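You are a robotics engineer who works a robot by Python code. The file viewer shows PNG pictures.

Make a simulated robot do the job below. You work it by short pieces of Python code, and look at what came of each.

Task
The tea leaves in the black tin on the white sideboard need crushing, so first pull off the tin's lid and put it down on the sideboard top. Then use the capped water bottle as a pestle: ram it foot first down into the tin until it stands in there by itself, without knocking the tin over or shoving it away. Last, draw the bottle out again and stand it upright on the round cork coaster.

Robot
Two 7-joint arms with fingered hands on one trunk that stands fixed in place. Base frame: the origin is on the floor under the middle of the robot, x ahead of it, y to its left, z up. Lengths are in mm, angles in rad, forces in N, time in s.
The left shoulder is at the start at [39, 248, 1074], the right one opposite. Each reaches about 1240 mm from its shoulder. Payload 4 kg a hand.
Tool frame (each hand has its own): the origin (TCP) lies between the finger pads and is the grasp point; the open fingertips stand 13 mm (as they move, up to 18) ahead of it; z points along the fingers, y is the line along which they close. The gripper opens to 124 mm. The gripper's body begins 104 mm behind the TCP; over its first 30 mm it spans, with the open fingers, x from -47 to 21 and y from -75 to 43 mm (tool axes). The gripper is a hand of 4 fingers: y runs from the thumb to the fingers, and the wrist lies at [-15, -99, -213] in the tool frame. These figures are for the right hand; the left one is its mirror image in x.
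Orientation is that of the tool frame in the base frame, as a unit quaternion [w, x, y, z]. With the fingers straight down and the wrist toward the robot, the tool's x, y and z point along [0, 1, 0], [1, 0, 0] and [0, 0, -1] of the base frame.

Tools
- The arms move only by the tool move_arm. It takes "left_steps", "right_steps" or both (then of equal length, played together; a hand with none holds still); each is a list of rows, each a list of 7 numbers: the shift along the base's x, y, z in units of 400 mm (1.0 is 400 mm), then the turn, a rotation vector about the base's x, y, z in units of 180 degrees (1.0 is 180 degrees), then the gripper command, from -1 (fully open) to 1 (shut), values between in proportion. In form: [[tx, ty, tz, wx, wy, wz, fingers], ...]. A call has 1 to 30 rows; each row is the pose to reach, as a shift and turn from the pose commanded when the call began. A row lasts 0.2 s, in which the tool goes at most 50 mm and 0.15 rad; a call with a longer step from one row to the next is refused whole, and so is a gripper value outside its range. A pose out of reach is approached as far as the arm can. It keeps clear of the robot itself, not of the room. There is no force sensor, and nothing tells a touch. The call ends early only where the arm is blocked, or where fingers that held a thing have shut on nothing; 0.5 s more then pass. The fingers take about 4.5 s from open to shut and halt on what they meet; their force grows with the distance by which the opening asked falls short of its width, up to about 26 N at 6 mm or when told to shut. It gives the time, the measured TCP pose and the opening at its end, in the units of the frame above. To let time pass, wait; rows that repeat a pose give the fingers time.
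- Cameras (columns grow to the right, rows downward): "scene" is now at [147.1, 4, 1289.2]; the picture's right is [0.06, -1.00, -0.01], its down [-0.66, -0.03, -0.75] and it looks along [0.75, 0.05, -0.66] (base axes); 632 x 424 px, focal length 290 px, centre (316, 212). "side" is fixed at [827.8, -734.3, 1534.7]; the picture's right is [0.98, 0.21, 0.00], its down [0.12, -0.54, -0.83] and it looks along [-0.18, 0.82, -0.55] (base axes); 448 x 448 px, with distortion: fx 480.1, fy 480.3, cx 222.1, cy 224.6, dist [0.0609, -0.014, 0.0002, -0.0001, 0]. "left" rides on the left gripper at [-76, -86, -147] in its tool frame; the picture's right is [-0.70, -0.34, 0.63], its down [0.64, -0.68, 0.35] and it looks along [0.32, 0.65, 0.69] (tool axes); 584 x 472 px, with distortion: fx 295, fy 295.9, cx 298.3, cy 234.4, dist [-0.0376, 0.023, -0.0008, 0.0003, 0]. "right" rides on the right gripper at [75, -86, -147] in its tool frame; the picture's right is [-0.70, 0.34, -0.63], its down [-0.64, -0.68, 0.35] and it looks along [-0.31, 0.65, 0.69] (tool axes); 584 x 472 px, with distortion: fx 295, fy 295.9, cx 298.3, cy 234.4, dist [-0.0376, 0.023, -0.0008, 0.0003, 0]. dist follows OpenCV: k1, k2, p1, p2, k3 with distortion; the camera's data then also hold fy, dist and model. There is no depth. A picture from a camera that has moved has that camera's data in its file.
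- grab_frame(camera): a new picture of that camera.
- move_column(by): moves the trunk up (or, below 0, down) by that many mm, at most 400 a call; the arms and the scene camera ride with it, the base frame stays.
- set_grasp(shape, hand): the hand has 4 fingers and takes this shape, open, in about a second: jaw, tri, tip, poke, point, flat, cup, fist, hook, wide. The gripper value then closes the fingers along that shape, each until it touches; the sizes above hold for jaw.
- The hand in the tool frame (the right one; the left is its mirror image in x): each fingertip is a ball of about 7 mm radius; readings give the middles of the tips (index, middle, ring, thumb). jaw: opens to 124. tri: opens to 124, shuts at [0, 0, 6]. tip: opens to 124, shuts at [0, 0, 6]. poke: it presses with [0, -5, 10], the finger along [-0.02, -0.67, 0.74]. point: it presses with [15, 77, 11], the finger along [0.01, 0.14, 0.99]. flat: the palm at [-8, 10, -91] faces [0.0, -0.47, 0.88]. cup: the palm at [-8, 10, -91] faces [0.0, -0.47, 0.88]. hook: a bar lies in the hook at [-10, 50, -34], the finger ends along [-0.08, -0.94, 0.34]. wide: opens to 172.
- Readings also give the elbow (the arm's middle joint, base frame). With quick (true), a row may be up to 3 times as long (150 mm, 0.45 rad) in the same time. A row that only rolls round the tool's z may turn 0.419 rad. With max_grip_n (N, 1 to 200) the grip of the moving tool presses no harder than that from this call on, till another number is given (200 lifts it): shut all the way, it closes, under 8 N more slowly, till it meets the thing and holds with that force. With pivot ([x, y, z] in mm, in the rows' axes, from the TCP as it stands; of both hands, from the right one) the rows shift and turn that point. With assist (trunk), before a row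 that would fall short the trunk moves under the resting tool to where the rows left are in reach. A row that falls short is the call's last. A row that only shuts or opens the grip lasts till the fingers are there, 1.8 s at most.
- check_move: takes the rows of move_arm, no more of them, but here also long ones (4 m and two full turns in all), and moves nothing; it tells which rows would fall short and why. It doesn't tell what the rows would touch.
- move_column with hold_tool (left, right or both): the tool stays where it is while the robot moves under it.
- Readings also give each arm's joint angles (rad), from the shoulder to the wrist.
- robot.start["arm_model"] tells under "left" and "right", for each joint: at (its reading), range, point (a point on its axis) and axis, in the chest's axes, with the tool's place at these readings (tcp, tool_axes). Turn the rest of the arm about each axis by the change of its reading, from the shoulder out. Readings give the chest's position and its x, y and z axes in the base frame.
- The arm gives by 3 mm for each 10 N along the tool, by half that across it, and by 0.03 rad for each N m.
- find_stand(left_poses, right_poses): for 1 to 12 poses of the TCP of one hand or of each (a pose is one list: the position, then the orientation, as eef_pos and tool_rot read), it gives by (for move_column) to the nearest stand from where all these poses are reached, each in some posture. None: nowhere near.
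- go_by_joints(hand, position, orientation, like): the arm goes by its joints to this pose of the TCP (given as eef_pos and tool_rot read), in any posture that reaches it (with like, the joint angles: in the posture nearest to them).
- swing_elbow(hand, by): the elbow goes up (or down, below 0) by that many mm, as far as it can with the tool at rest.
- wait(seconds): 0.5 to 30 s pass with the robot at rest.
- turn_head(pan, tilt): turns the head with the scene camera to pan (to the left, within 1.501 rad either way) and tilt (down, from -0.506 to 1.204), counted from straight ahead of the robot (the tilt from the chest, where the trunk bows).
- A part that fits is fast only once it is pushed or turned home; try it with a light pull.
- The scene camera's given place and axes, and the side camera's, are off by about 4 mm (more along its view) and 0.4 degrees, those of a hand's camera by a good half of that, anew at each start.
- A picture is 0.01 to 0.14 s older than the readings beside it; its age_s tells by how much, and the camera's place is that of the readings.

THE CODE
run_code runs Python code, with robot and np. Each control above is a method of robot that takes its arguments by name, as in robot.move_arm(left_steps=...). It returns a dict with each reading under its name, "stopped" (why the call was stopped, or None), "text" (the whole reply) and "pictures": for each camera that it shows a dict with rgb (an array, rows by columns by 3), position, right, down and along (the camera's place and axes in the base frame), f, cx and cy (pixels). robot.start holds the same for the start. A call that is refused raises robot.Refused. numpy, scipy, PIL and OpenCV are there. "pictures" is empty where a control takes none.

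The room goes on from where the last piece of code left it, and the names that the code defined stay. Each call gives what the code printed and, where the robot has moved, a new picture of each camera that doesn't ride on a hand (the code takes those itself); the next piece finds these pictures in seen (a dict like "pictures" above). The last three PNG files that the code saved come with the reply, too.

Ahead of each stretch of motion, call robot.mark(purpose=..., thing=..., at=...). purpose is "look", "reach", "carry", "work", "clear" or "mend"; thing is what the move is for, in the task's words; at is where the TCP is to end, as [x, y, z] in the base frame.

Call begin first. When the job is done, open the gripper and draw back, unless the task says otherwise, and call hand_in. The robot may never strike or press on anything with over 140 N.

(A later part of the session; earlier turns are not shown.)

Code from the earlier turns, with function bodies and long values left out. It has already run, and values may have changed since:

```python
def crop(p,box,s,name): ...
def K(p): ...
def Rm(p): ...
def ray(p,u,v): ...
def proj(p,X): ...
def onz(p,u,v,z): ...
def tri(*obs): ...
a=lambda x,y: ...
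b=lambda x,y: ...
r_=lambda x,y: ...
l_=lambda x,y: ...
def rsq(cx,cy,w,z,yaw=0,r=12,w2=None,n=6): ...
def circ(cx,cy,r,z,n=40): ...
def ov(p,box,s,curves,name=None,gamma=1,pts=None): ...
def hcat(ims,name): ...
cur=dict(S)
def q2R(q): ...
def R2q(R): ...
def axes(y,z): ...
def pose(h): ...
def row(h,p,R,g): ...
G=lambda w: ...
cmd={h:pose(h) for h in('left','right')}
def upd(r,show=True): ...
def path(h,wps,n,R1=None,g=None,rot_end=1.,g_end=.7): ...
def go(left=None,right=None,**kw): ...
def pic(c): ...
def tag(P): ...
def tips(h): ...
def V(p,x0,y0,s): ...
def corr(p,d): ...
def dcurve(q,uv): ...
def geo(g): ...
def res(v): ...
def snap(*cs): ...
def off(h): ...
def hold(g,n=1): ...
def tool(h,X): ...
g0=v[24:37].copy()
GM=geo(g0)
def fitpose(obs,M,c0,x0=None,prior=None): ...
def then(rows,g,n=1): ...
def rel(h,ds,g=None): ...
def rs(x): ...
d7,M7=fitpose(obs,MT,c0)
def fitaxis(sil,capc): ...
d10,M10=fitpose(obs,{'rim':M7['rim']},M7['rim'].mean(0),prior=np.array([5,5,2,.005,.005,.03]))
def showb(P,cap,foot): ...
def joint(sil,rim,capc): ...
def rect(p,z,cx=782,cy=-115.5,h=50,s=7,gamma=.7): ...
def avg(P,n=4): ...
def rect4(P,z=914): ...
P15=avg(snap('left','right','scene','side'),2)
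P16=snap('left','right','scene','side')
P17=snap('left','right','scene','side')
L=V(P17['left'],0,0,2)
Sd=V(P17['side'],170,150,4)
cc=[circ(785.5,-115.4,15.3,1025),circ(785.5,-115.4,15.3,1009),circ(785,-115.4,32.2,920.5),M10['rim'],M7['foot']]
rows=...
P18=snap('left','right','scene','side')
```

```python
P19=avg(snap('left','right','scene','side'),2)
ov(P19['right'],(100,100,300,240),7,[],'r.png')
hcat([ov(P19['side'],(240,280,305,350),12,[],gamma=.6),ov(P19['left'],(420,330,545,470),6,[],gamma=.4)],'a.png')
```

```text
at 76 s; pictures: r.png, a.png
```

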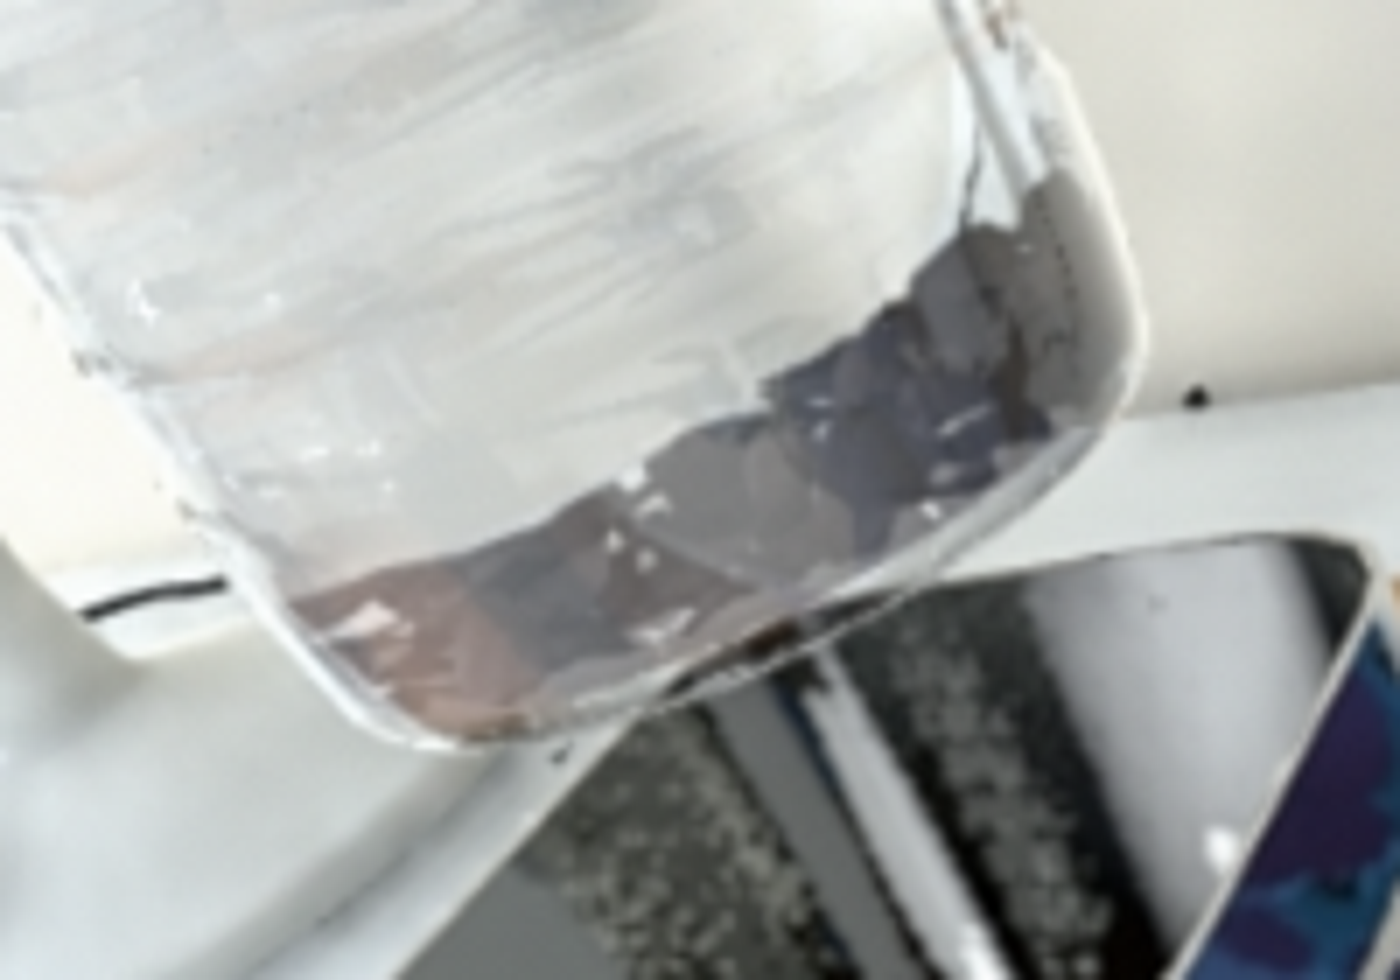

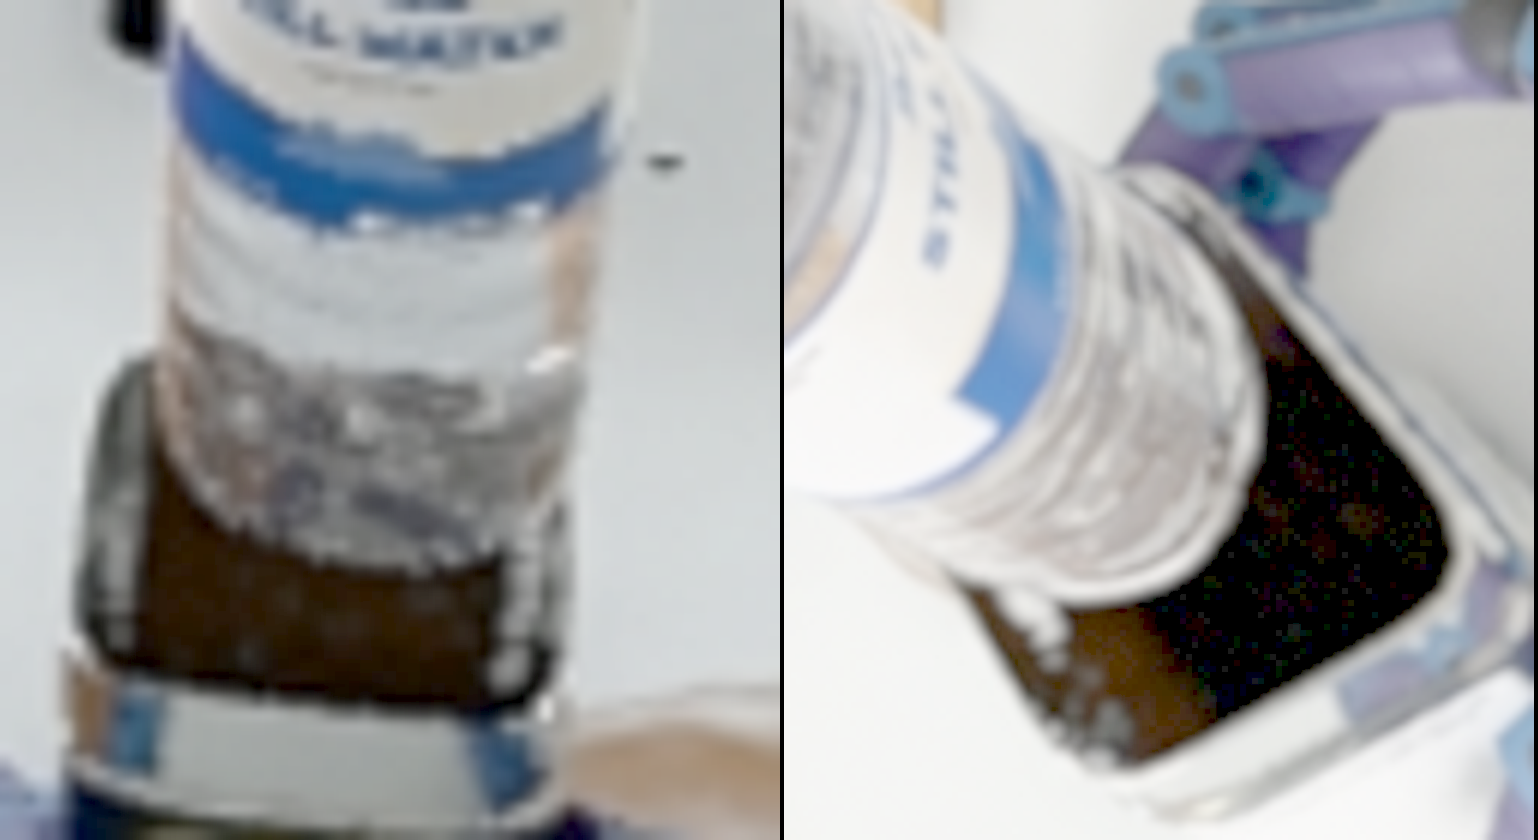

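```python
robot.mark(purpose='carry',thing="water bottle (to the cork coaster)",at=[942,-65,1009])
Lr=path('left',[[865,-87,1141],[930,-68,1100],[942.5,-65.7,1050],[942.5,-65.7,1016]],18)
Rr_=path('right',[[778,-147,882],[772,-172,935],[735,-225,1000]],11,g=G(100))
Rr_=hold(G(100),7)+[r[:6]+[G(100)] for r in Rr_]
ck=robot.check_move(left_steps=Lr,right_steps=Rr_)['text'];print(ck)
if ck.startswith('every'): go(Lr,Rr_)
P20=snap('left','right','scene','side')
def showc(P,cap,foot):
    cap=np.array(cap,float);u=(cap-np.r_[foot,cap[2]-200])/200
    cs=[circ(*(cap-u*dz)[:2],r,cap[2]-dz) for dz,r in[(-8,15.3),(8,15.3),(96.4,32.2),(143.9,32.2),(205,28)]]+[GM['coaster']]
    hcat([ov(P['left'],(260,200,560,472),3,cs),ov(P['right'],(130,40,400,340),3,cs)],'l.png')
    hcat([ov(P['side'],(310,230,430,400),6,cs),ov(P['scene'],(315,60,405,185),8,cs)],'a.png')
showc(P20,[946,-64.5,1021.6],[949,-64.2])
```

```text
every row is in reach
left fingertips at the last pose, as now bent (base frame): [[965.0, -75.0, 1021.0], [968.0, -56.0, 1022.0], [910.0, -42.0, 1092.0], [929.0, -66.0, 1006.0]]
right fingertips at the last pose, as now bent (base frame): [[780.0, -216.0, 1008.0], [780.0, -224.0, 993.0], [779.0, -237.0, 980.0], [687.0, -217.0, 997.0]]
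stopped None t 80.4
left [939.9, -64.4, 1019.8] [0.115, 0.696, 0.699, 0.115] 26.3 [[-8.2, 24.0, 4.9], [10.8, 26.9, 4.9], [23.5, -7.2, -79.4], [1.0, -14.7, 8.7]] [1.702, 0.29, -1.311, 1.449, 0.648, -1.386, 1.124]
right [733.2, -223.0, 1000.5] [-0.355, 0.602, 0.612, 0.37] 100.4 [[7.7, 57.0, 4.9], [-8.4, 57.5, 5.3], [-25.7, 57.1, 0.1], [0.1, -57.9, 3.6]] [0.965, 1.014, -0.571, 1.981, 1.501, -0.817, 1.073]
at 80 s; pictures: scene, side, l.png, a.png
```

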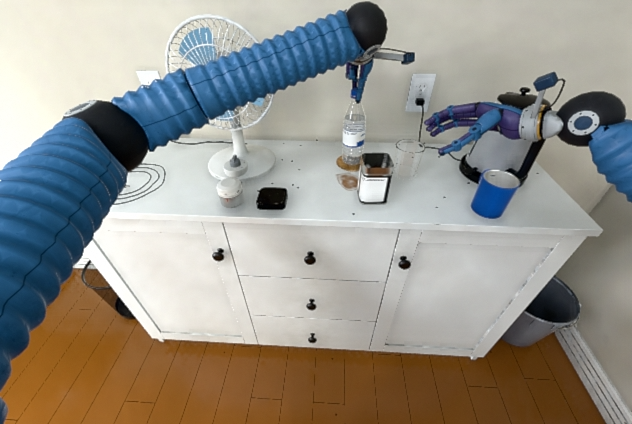

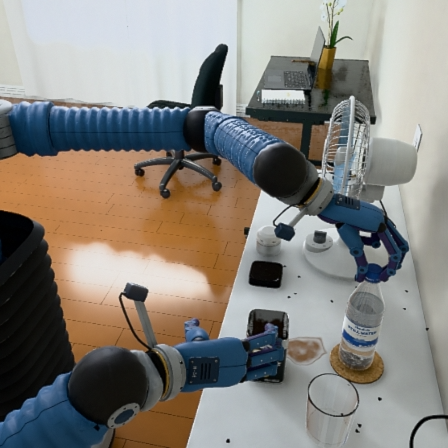

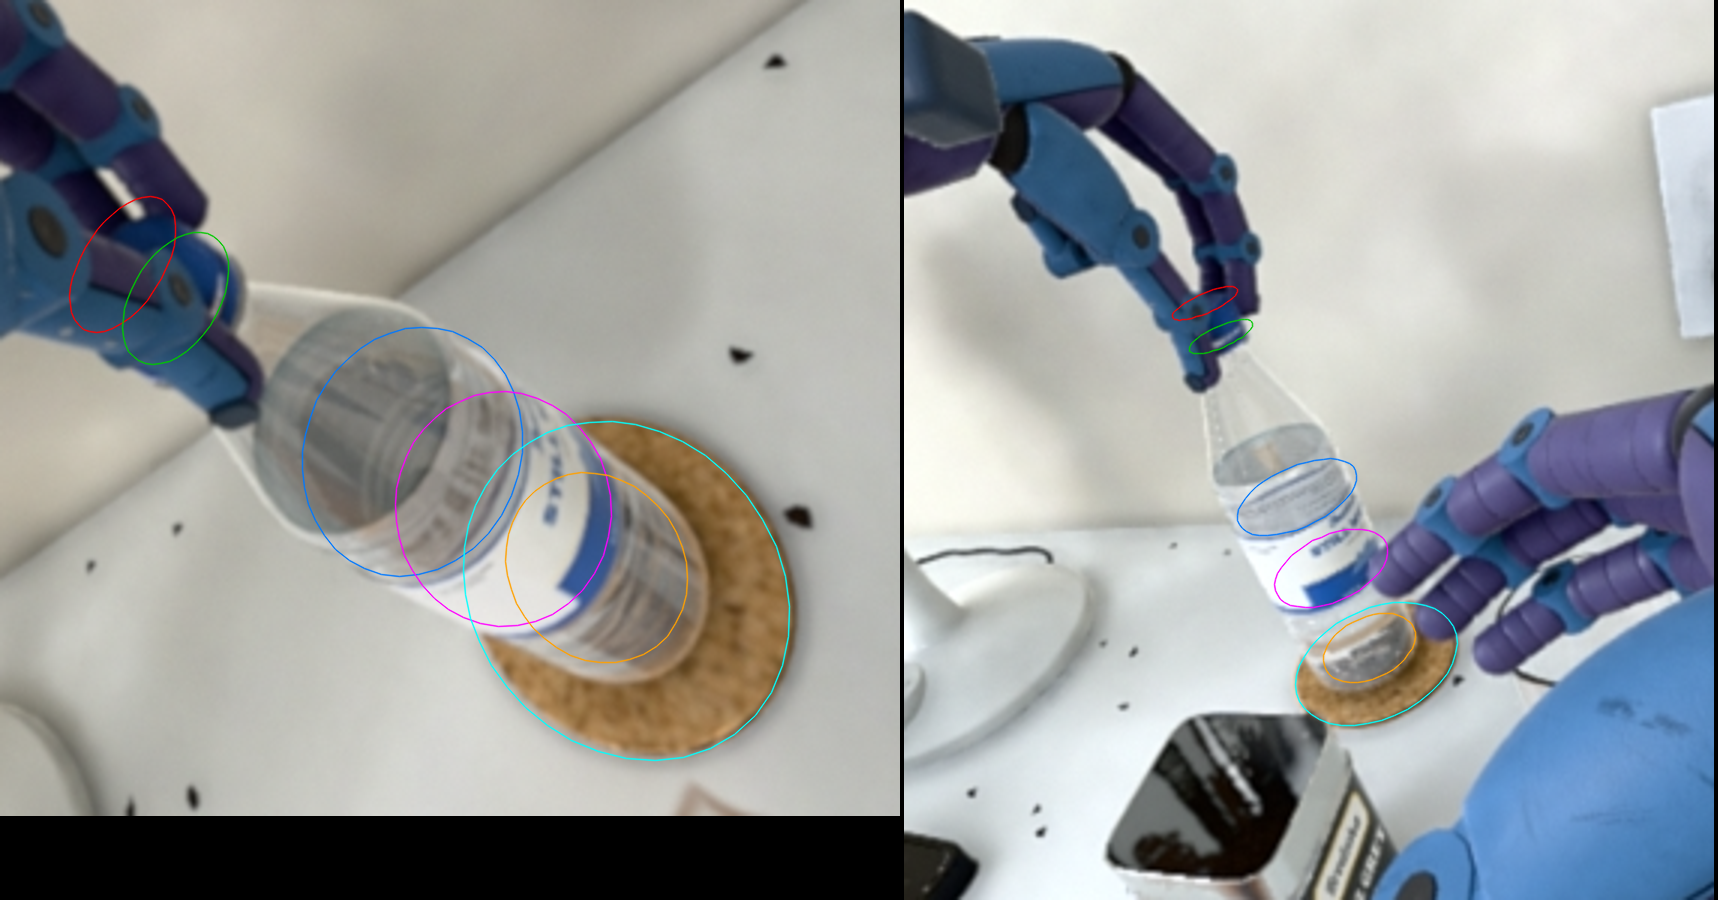

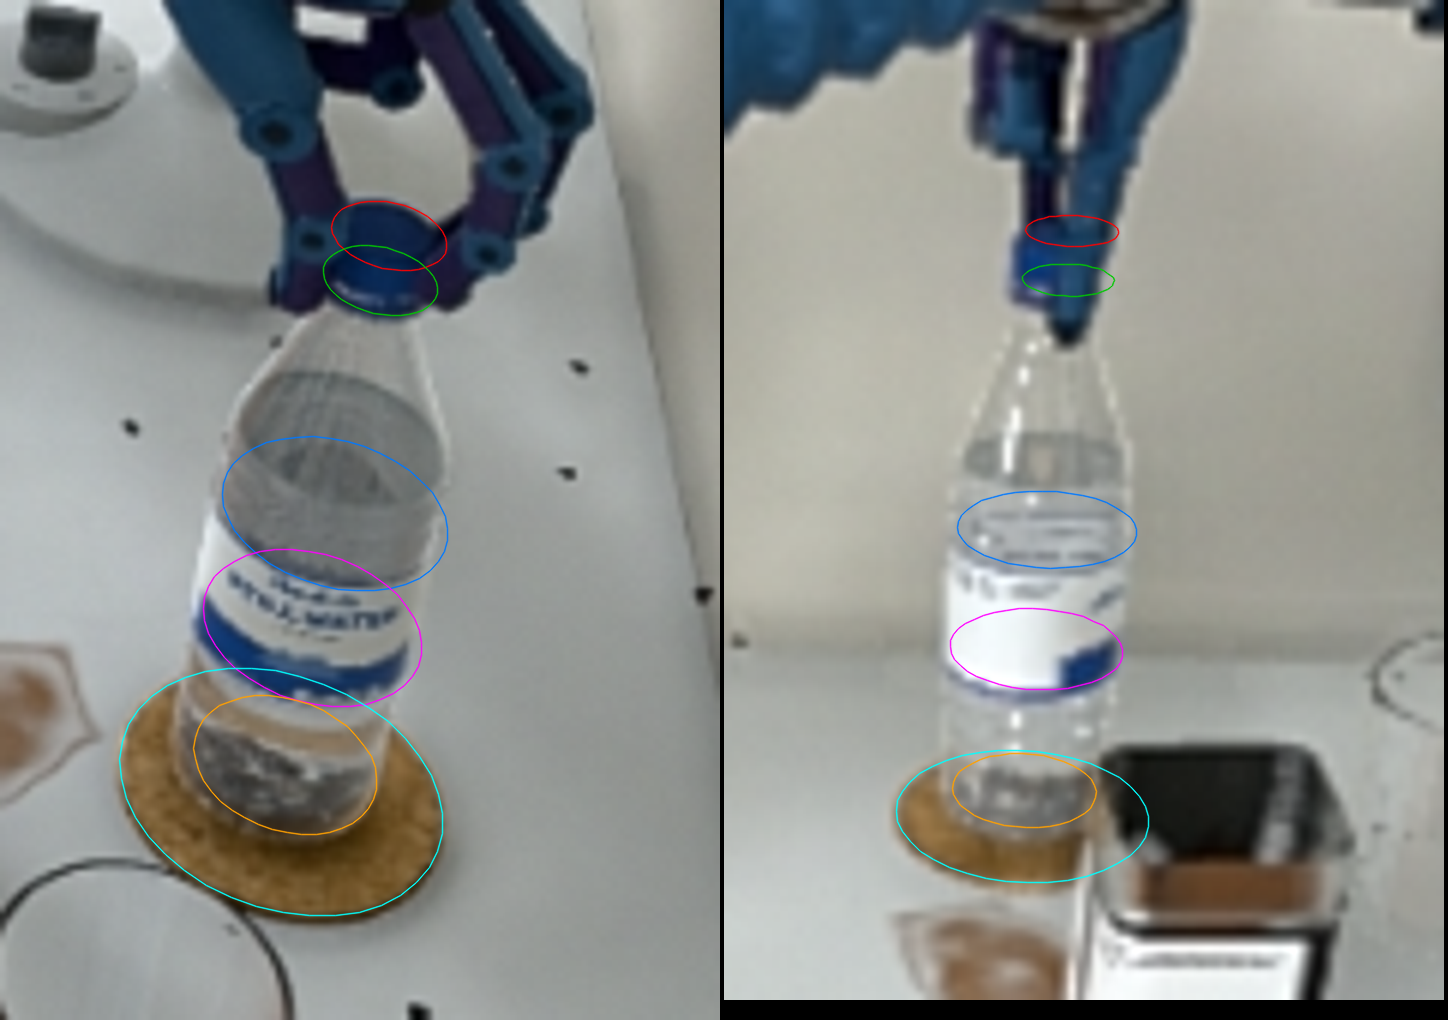

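```python
go(rel('left',[[1.5,-.6,-3],[2.3,-1,-6],[2.5,-1,-8.3],[2.5,-1,-10]]))
P21=snap('left','right','scene','side')
showc(P21,[948.5,-64.2,1012.3],[948.5,-64.2])
```

```text
stopped None t 81.5
left [942.5, -68.1, 1012.0] [0.116, 0.697, 0.698, 0.116] 26.4 [[-9.3, 23.5, 4.5], [8.5, 26.9, 5.2], [23.5, -7.2, -79.4], [1.1, -14.1, 7.2]] [1.691, 0.286, -1.312, 1.443, 0.635, -1.375, 1.127]
right [733.0, -222.8, 1000.4] [-0.355, 0.602, 0.612, 0.37] 100.4 [[7.7, 57.0, 4.9], [-8.4, 57.5, 5.3], [-25.7, 57.1, 0.1], [0.1, -57.9, 3.6]] [0.965, 1.012, -0.572, 1.979, 1.501, -0.817, 1.072]
at 82 s; pictures: scene, side, l.png, a.png
```

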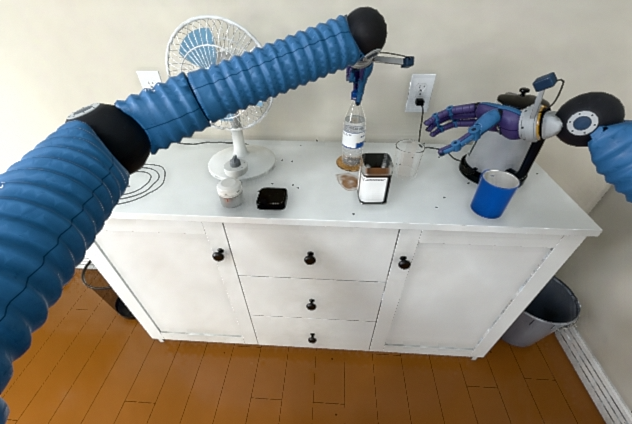

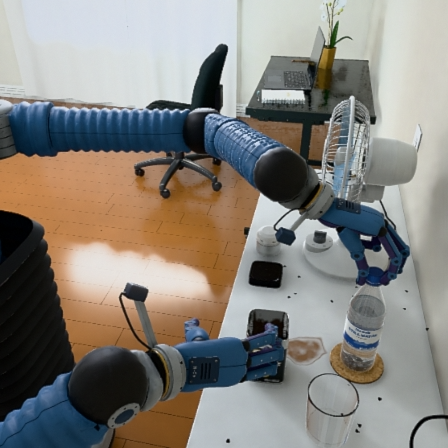

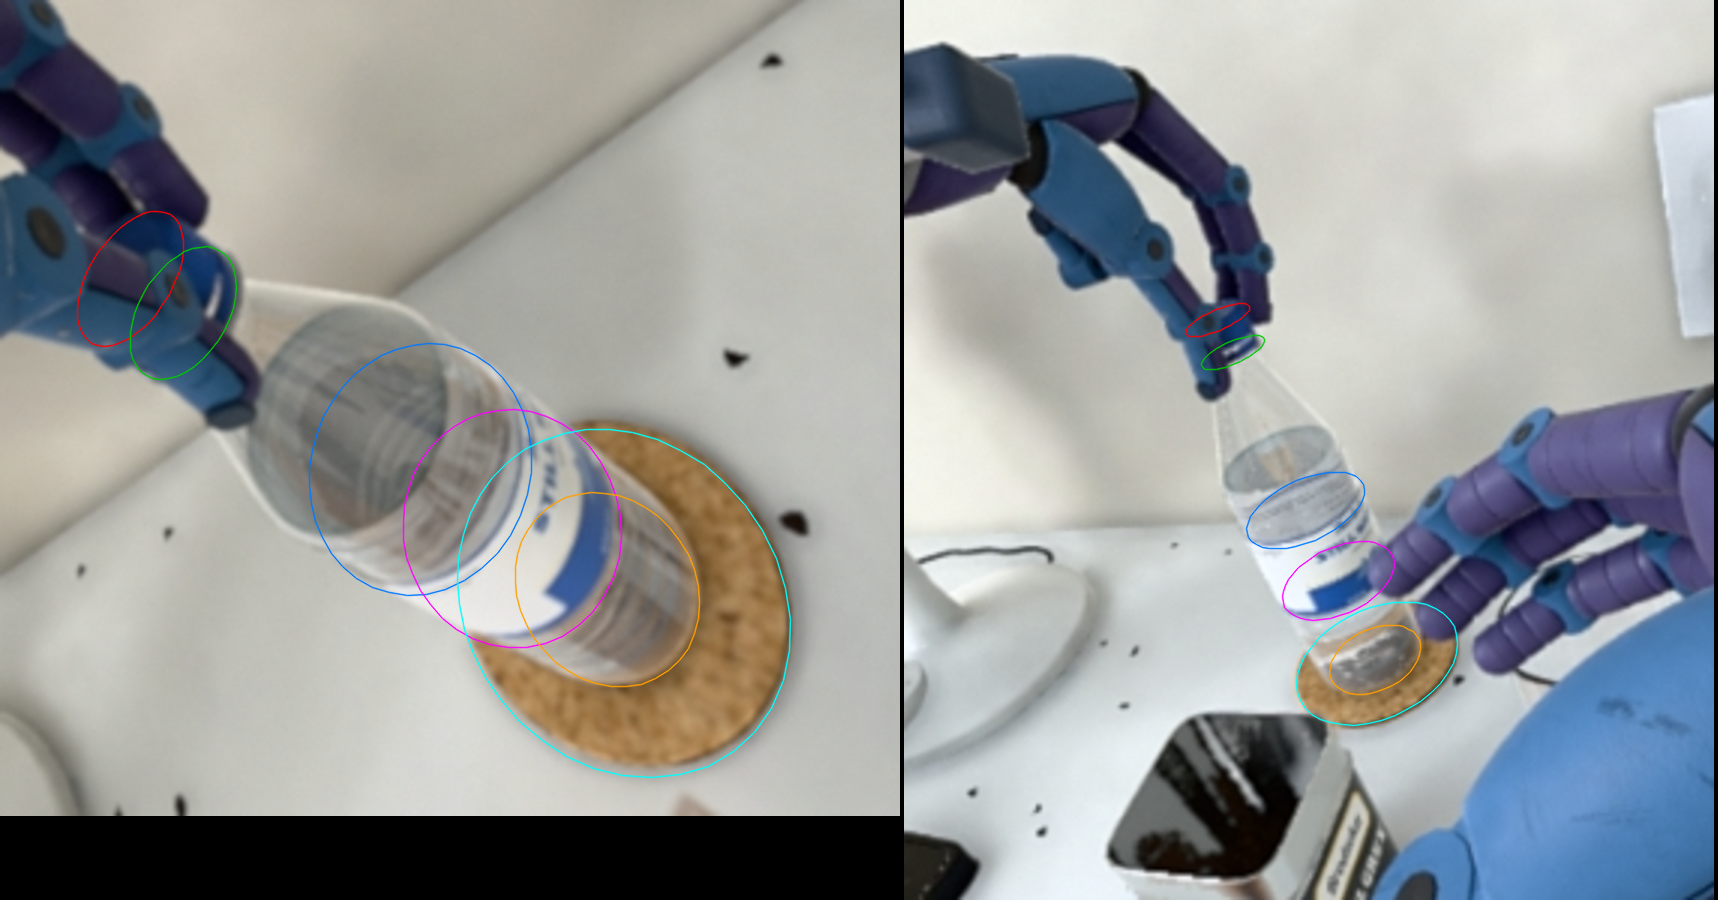

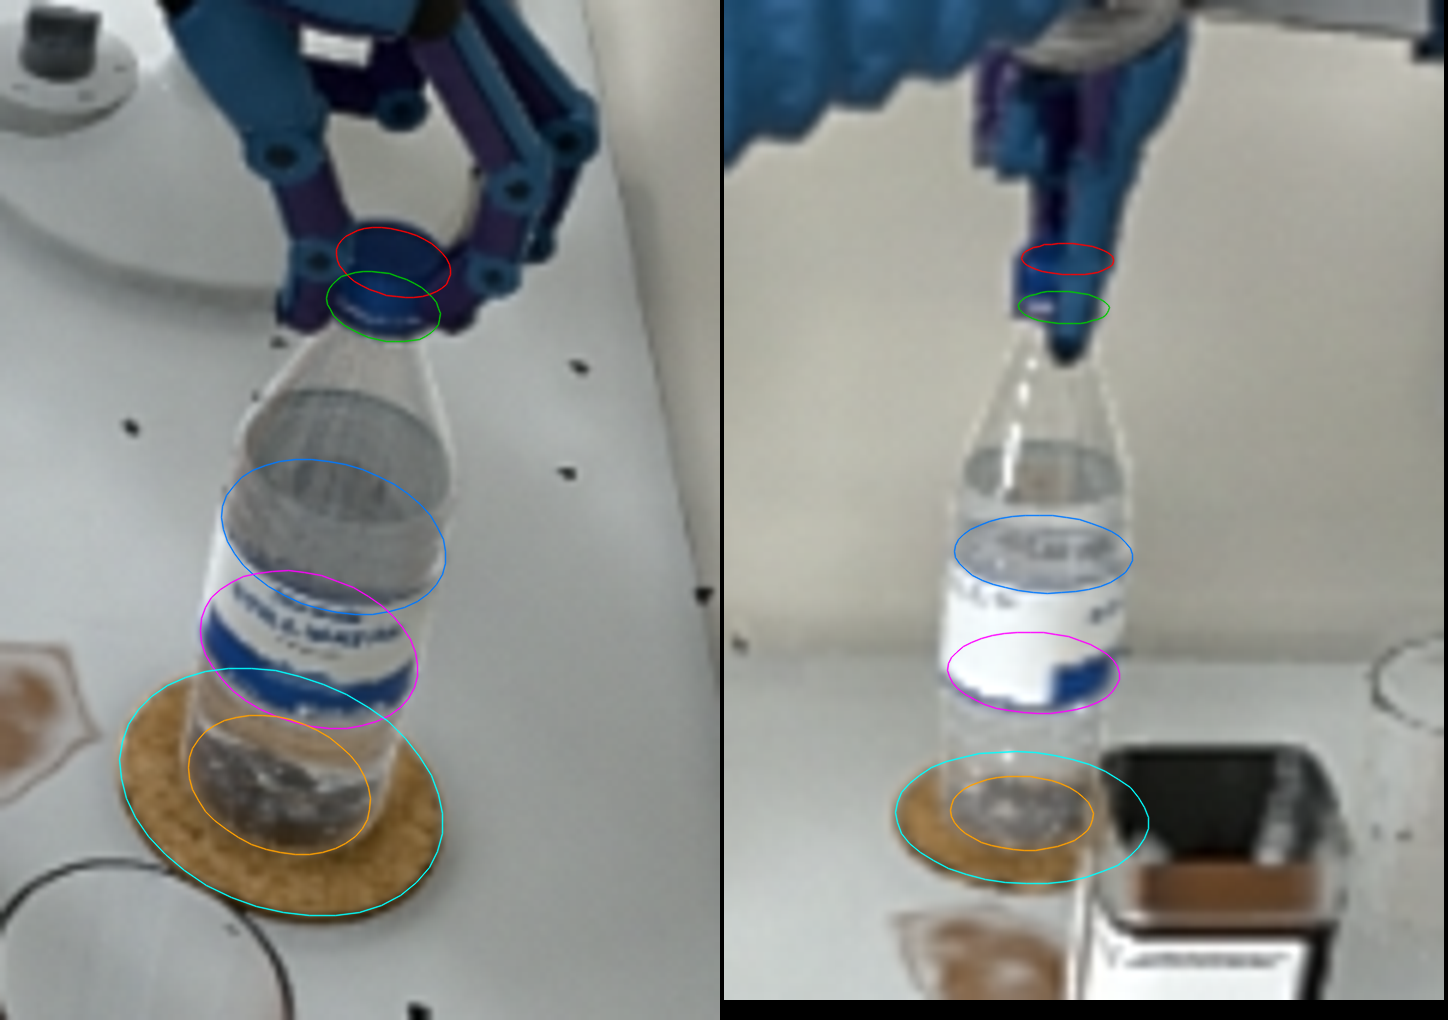

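```python
robot.mark(purpose='clear',thing="water bottle",at=[790,-15,1120])
go(hold(G(58),1))
if cur['left_grip_width']>46:
    rows=path('left',[[944,-66,1055],[890,-48,1105],[790,-15,1120]],10)
    for i,r_w in enumerate(rows): r_w[6]=G(np.interp(i,[0,9],[60,110]))
    go(rows)
P22=avg(snap('left','right','scene','side'),2)
ov(P22['left'],(0,0,584,472),2,[],'l.png',gamma=.6);ov(P22['side'],(170,150,448,448),4,[],'a.png');ov(P22['scene'],(40,90,632,424),3,[],'b.png')
```

```text
stopped None t 83.3
left [942.1, -65.7, 1007.3] [0.115, 0.696, 0.699, 0.115] 59.2 [[-7.9, 37.0, 4.1], [9.3, 36.9, 4.7], [24.1, -10.6, -67.1], [0.2, -37.1, 5.8]] [1.688, 0.286, -1.314, 1.443, 0.634, -1.375, 1.127]
right [733.2, -222.8, 1000.6] [-0.355, 0.602, 0.612, 0.37] 100.4 [[7.7, 57.0, 4.9], [-8.4, 57.5, 5.3], [-25.7, 57.1, 0.1], [0.1, -57.9, 3.6]] [0.967, 1.012, -0.572, 1.981, 1.501, -0.817, 1.072]
stopped None t 85.9
left [790.0, -16.1, 1121.2] [0.115, 0.696, 0.699, 0.115] 110.5 [[-8.9, 61.8, 4.2], [8.2, 62.8, 5.2], [24.1, -10.6, -67.1], [-0.3, -62.8, 4.1]] [1.789, 0.443, -1.216, 1.827, 0.777, -1.656, 1.203]
right [733.3, -222.9, 1000.6] [-0.355, 0.602, 0.612, 0.37] 100.4 [[7.7, 57.0, 4.9], [-8.4, 57.5, 5.3], [-25.7, 57.1, 0.1], [0.1, -57.9, 3.6]] [0.963, 1.012, -0.572, 1.977, 1.503, -0.815, 1.07]
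at 86 s; pictures: scene, side, l.png, a.png, b.png
```

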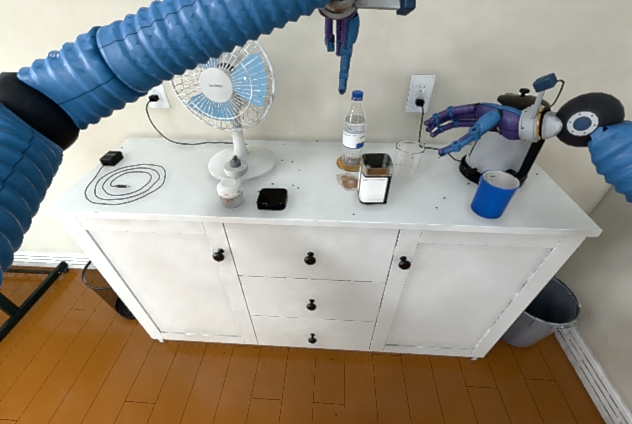

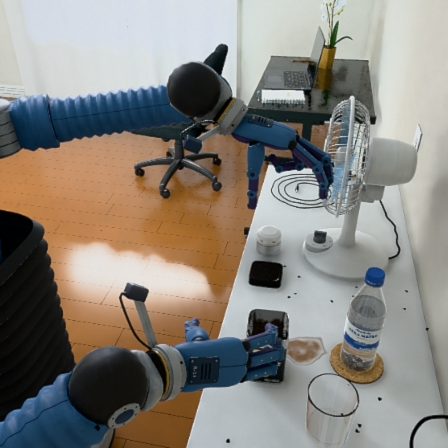

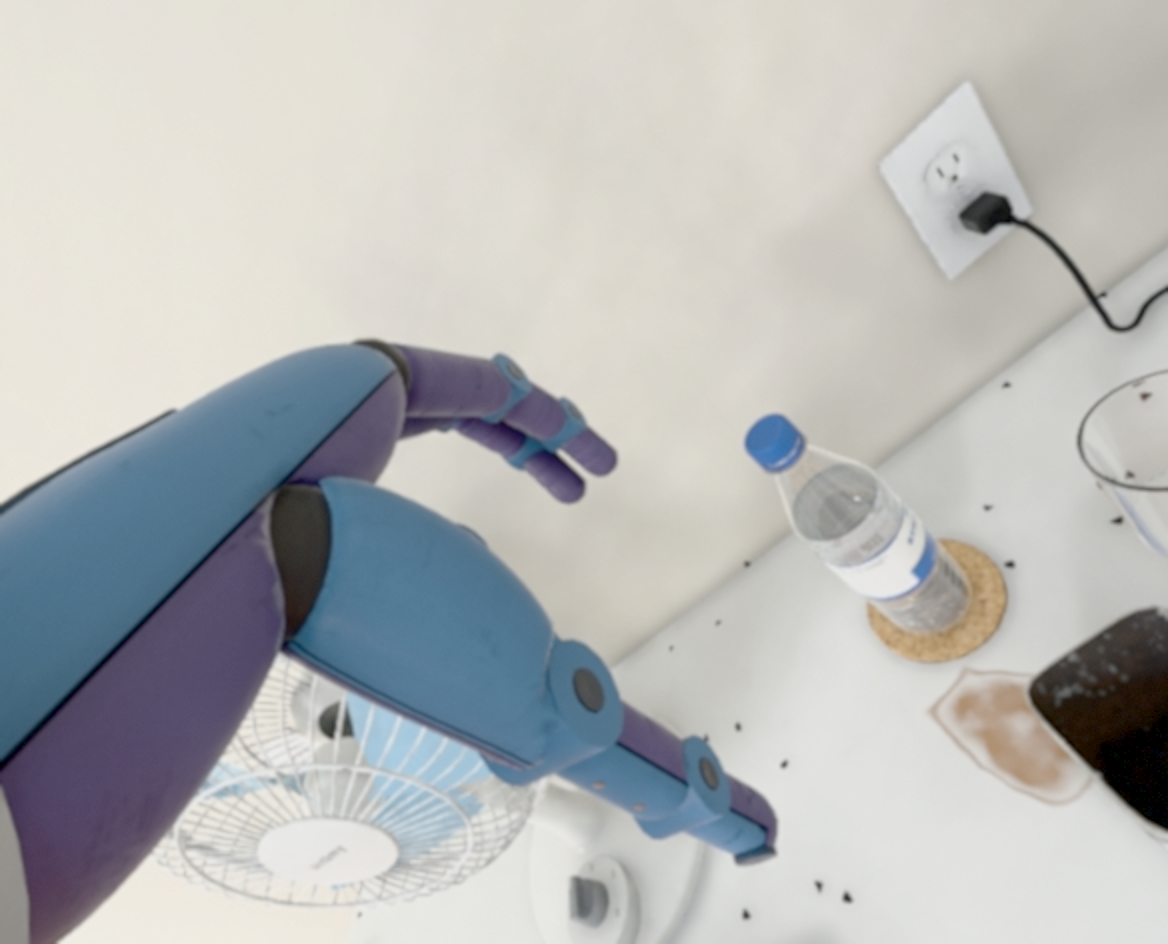

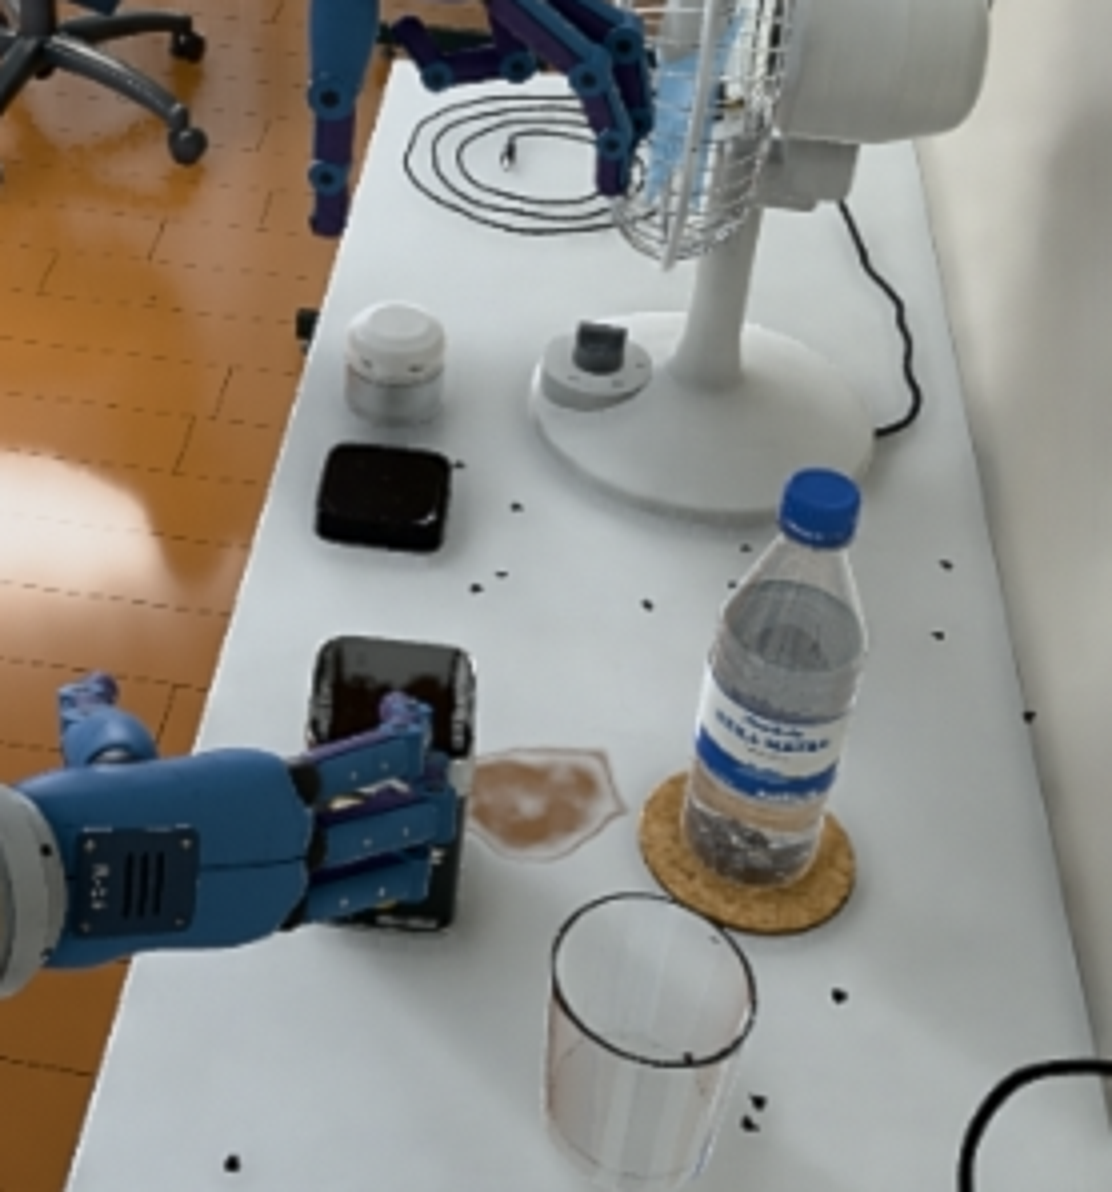

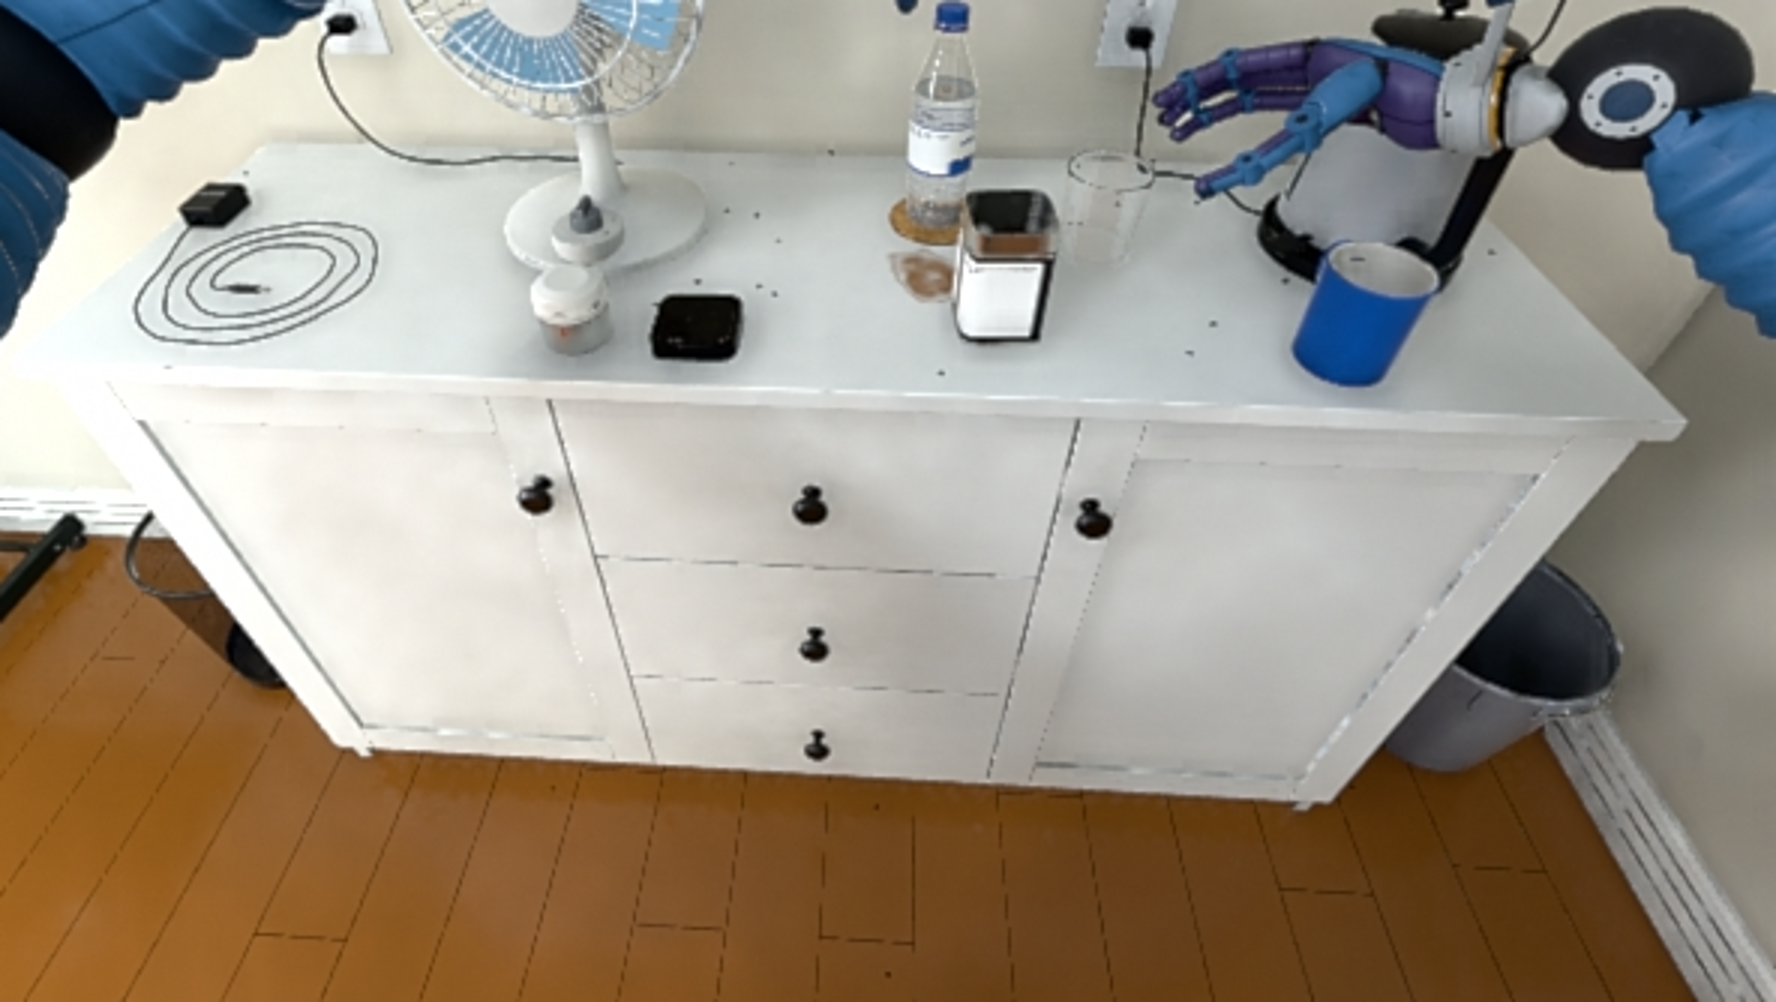

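```python
L=V(P22['left'],0,0,2);Sd=V(P22['side'],170,150,4);Sc=V(P22['scene'],40,90,3)
print('cap',tri(L(768,435),Sd(824,490),Sc(953,9)),'coaster',g0[9:13])
cv=[GM['top'],GM['foot'],GM['coaster']]
hcat([ov(P22['scene'],(325,80,435,220),7,cv),ov(P22['right'],(150,100,400,460),3,cv,gamma=.7)],'a.png')
```

```text
cap (array([ 948.5,  -63.4, 1020.4]), [1.7, 1.6, 0.7]) coaster [948.903 -64.212  49.682 805.861]
at 86 s; pictures: a.png
```

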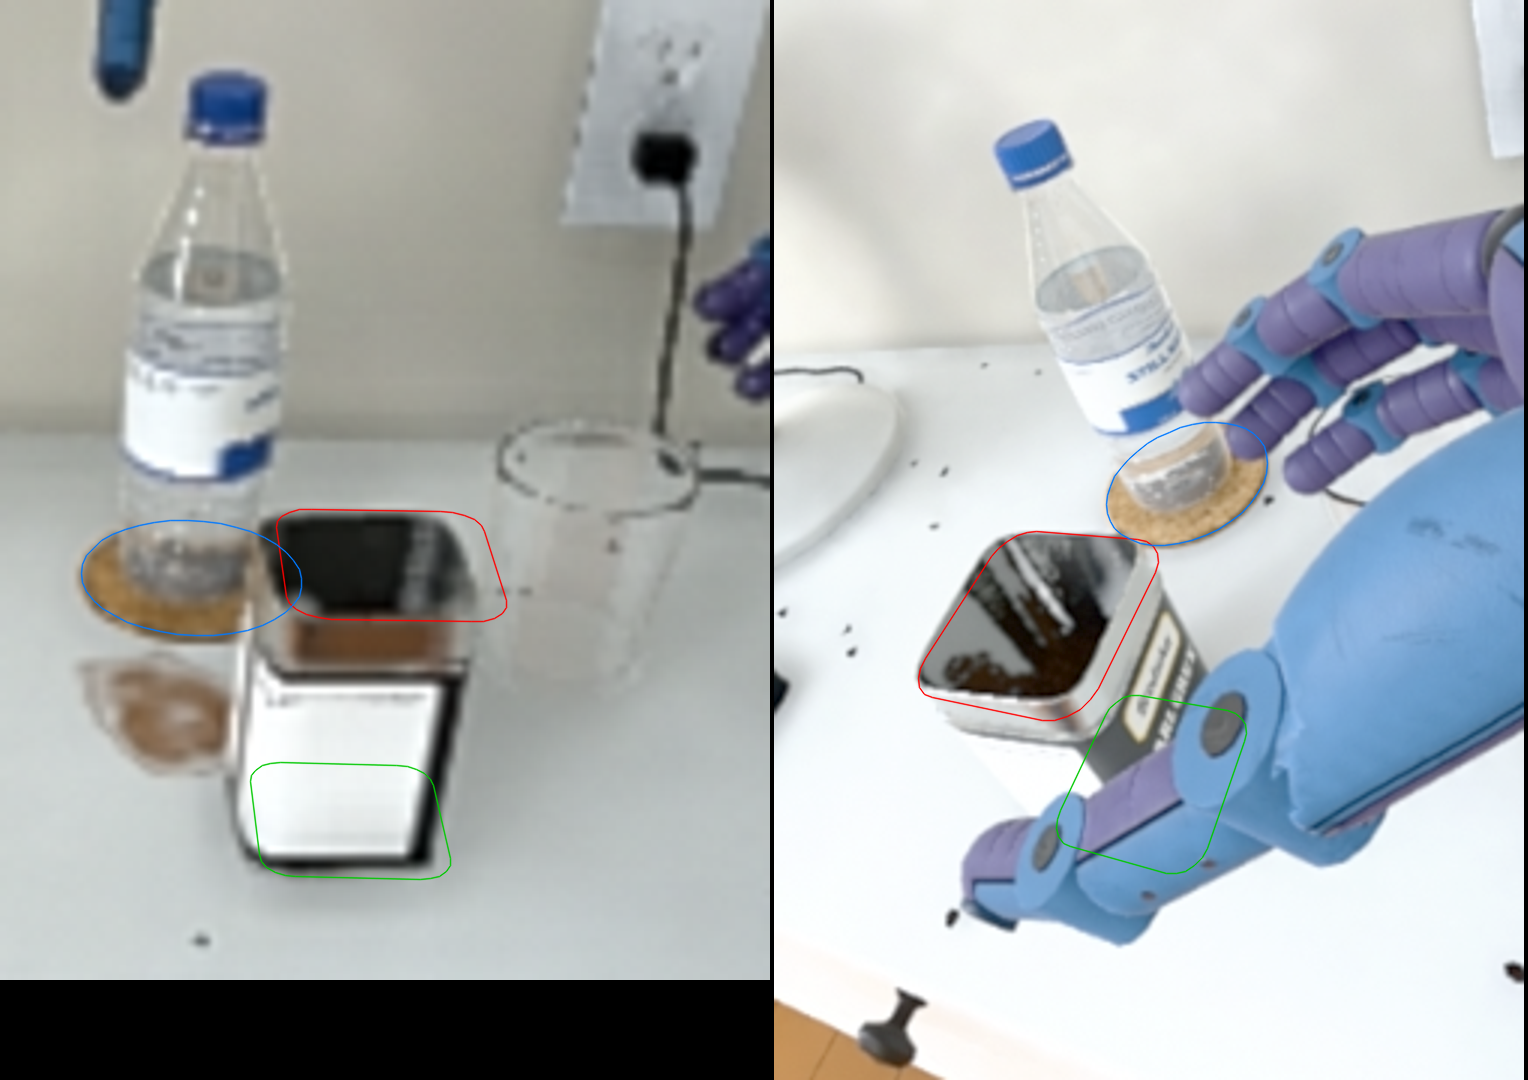

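Request:
hand_in()

```text
Handed in.
```

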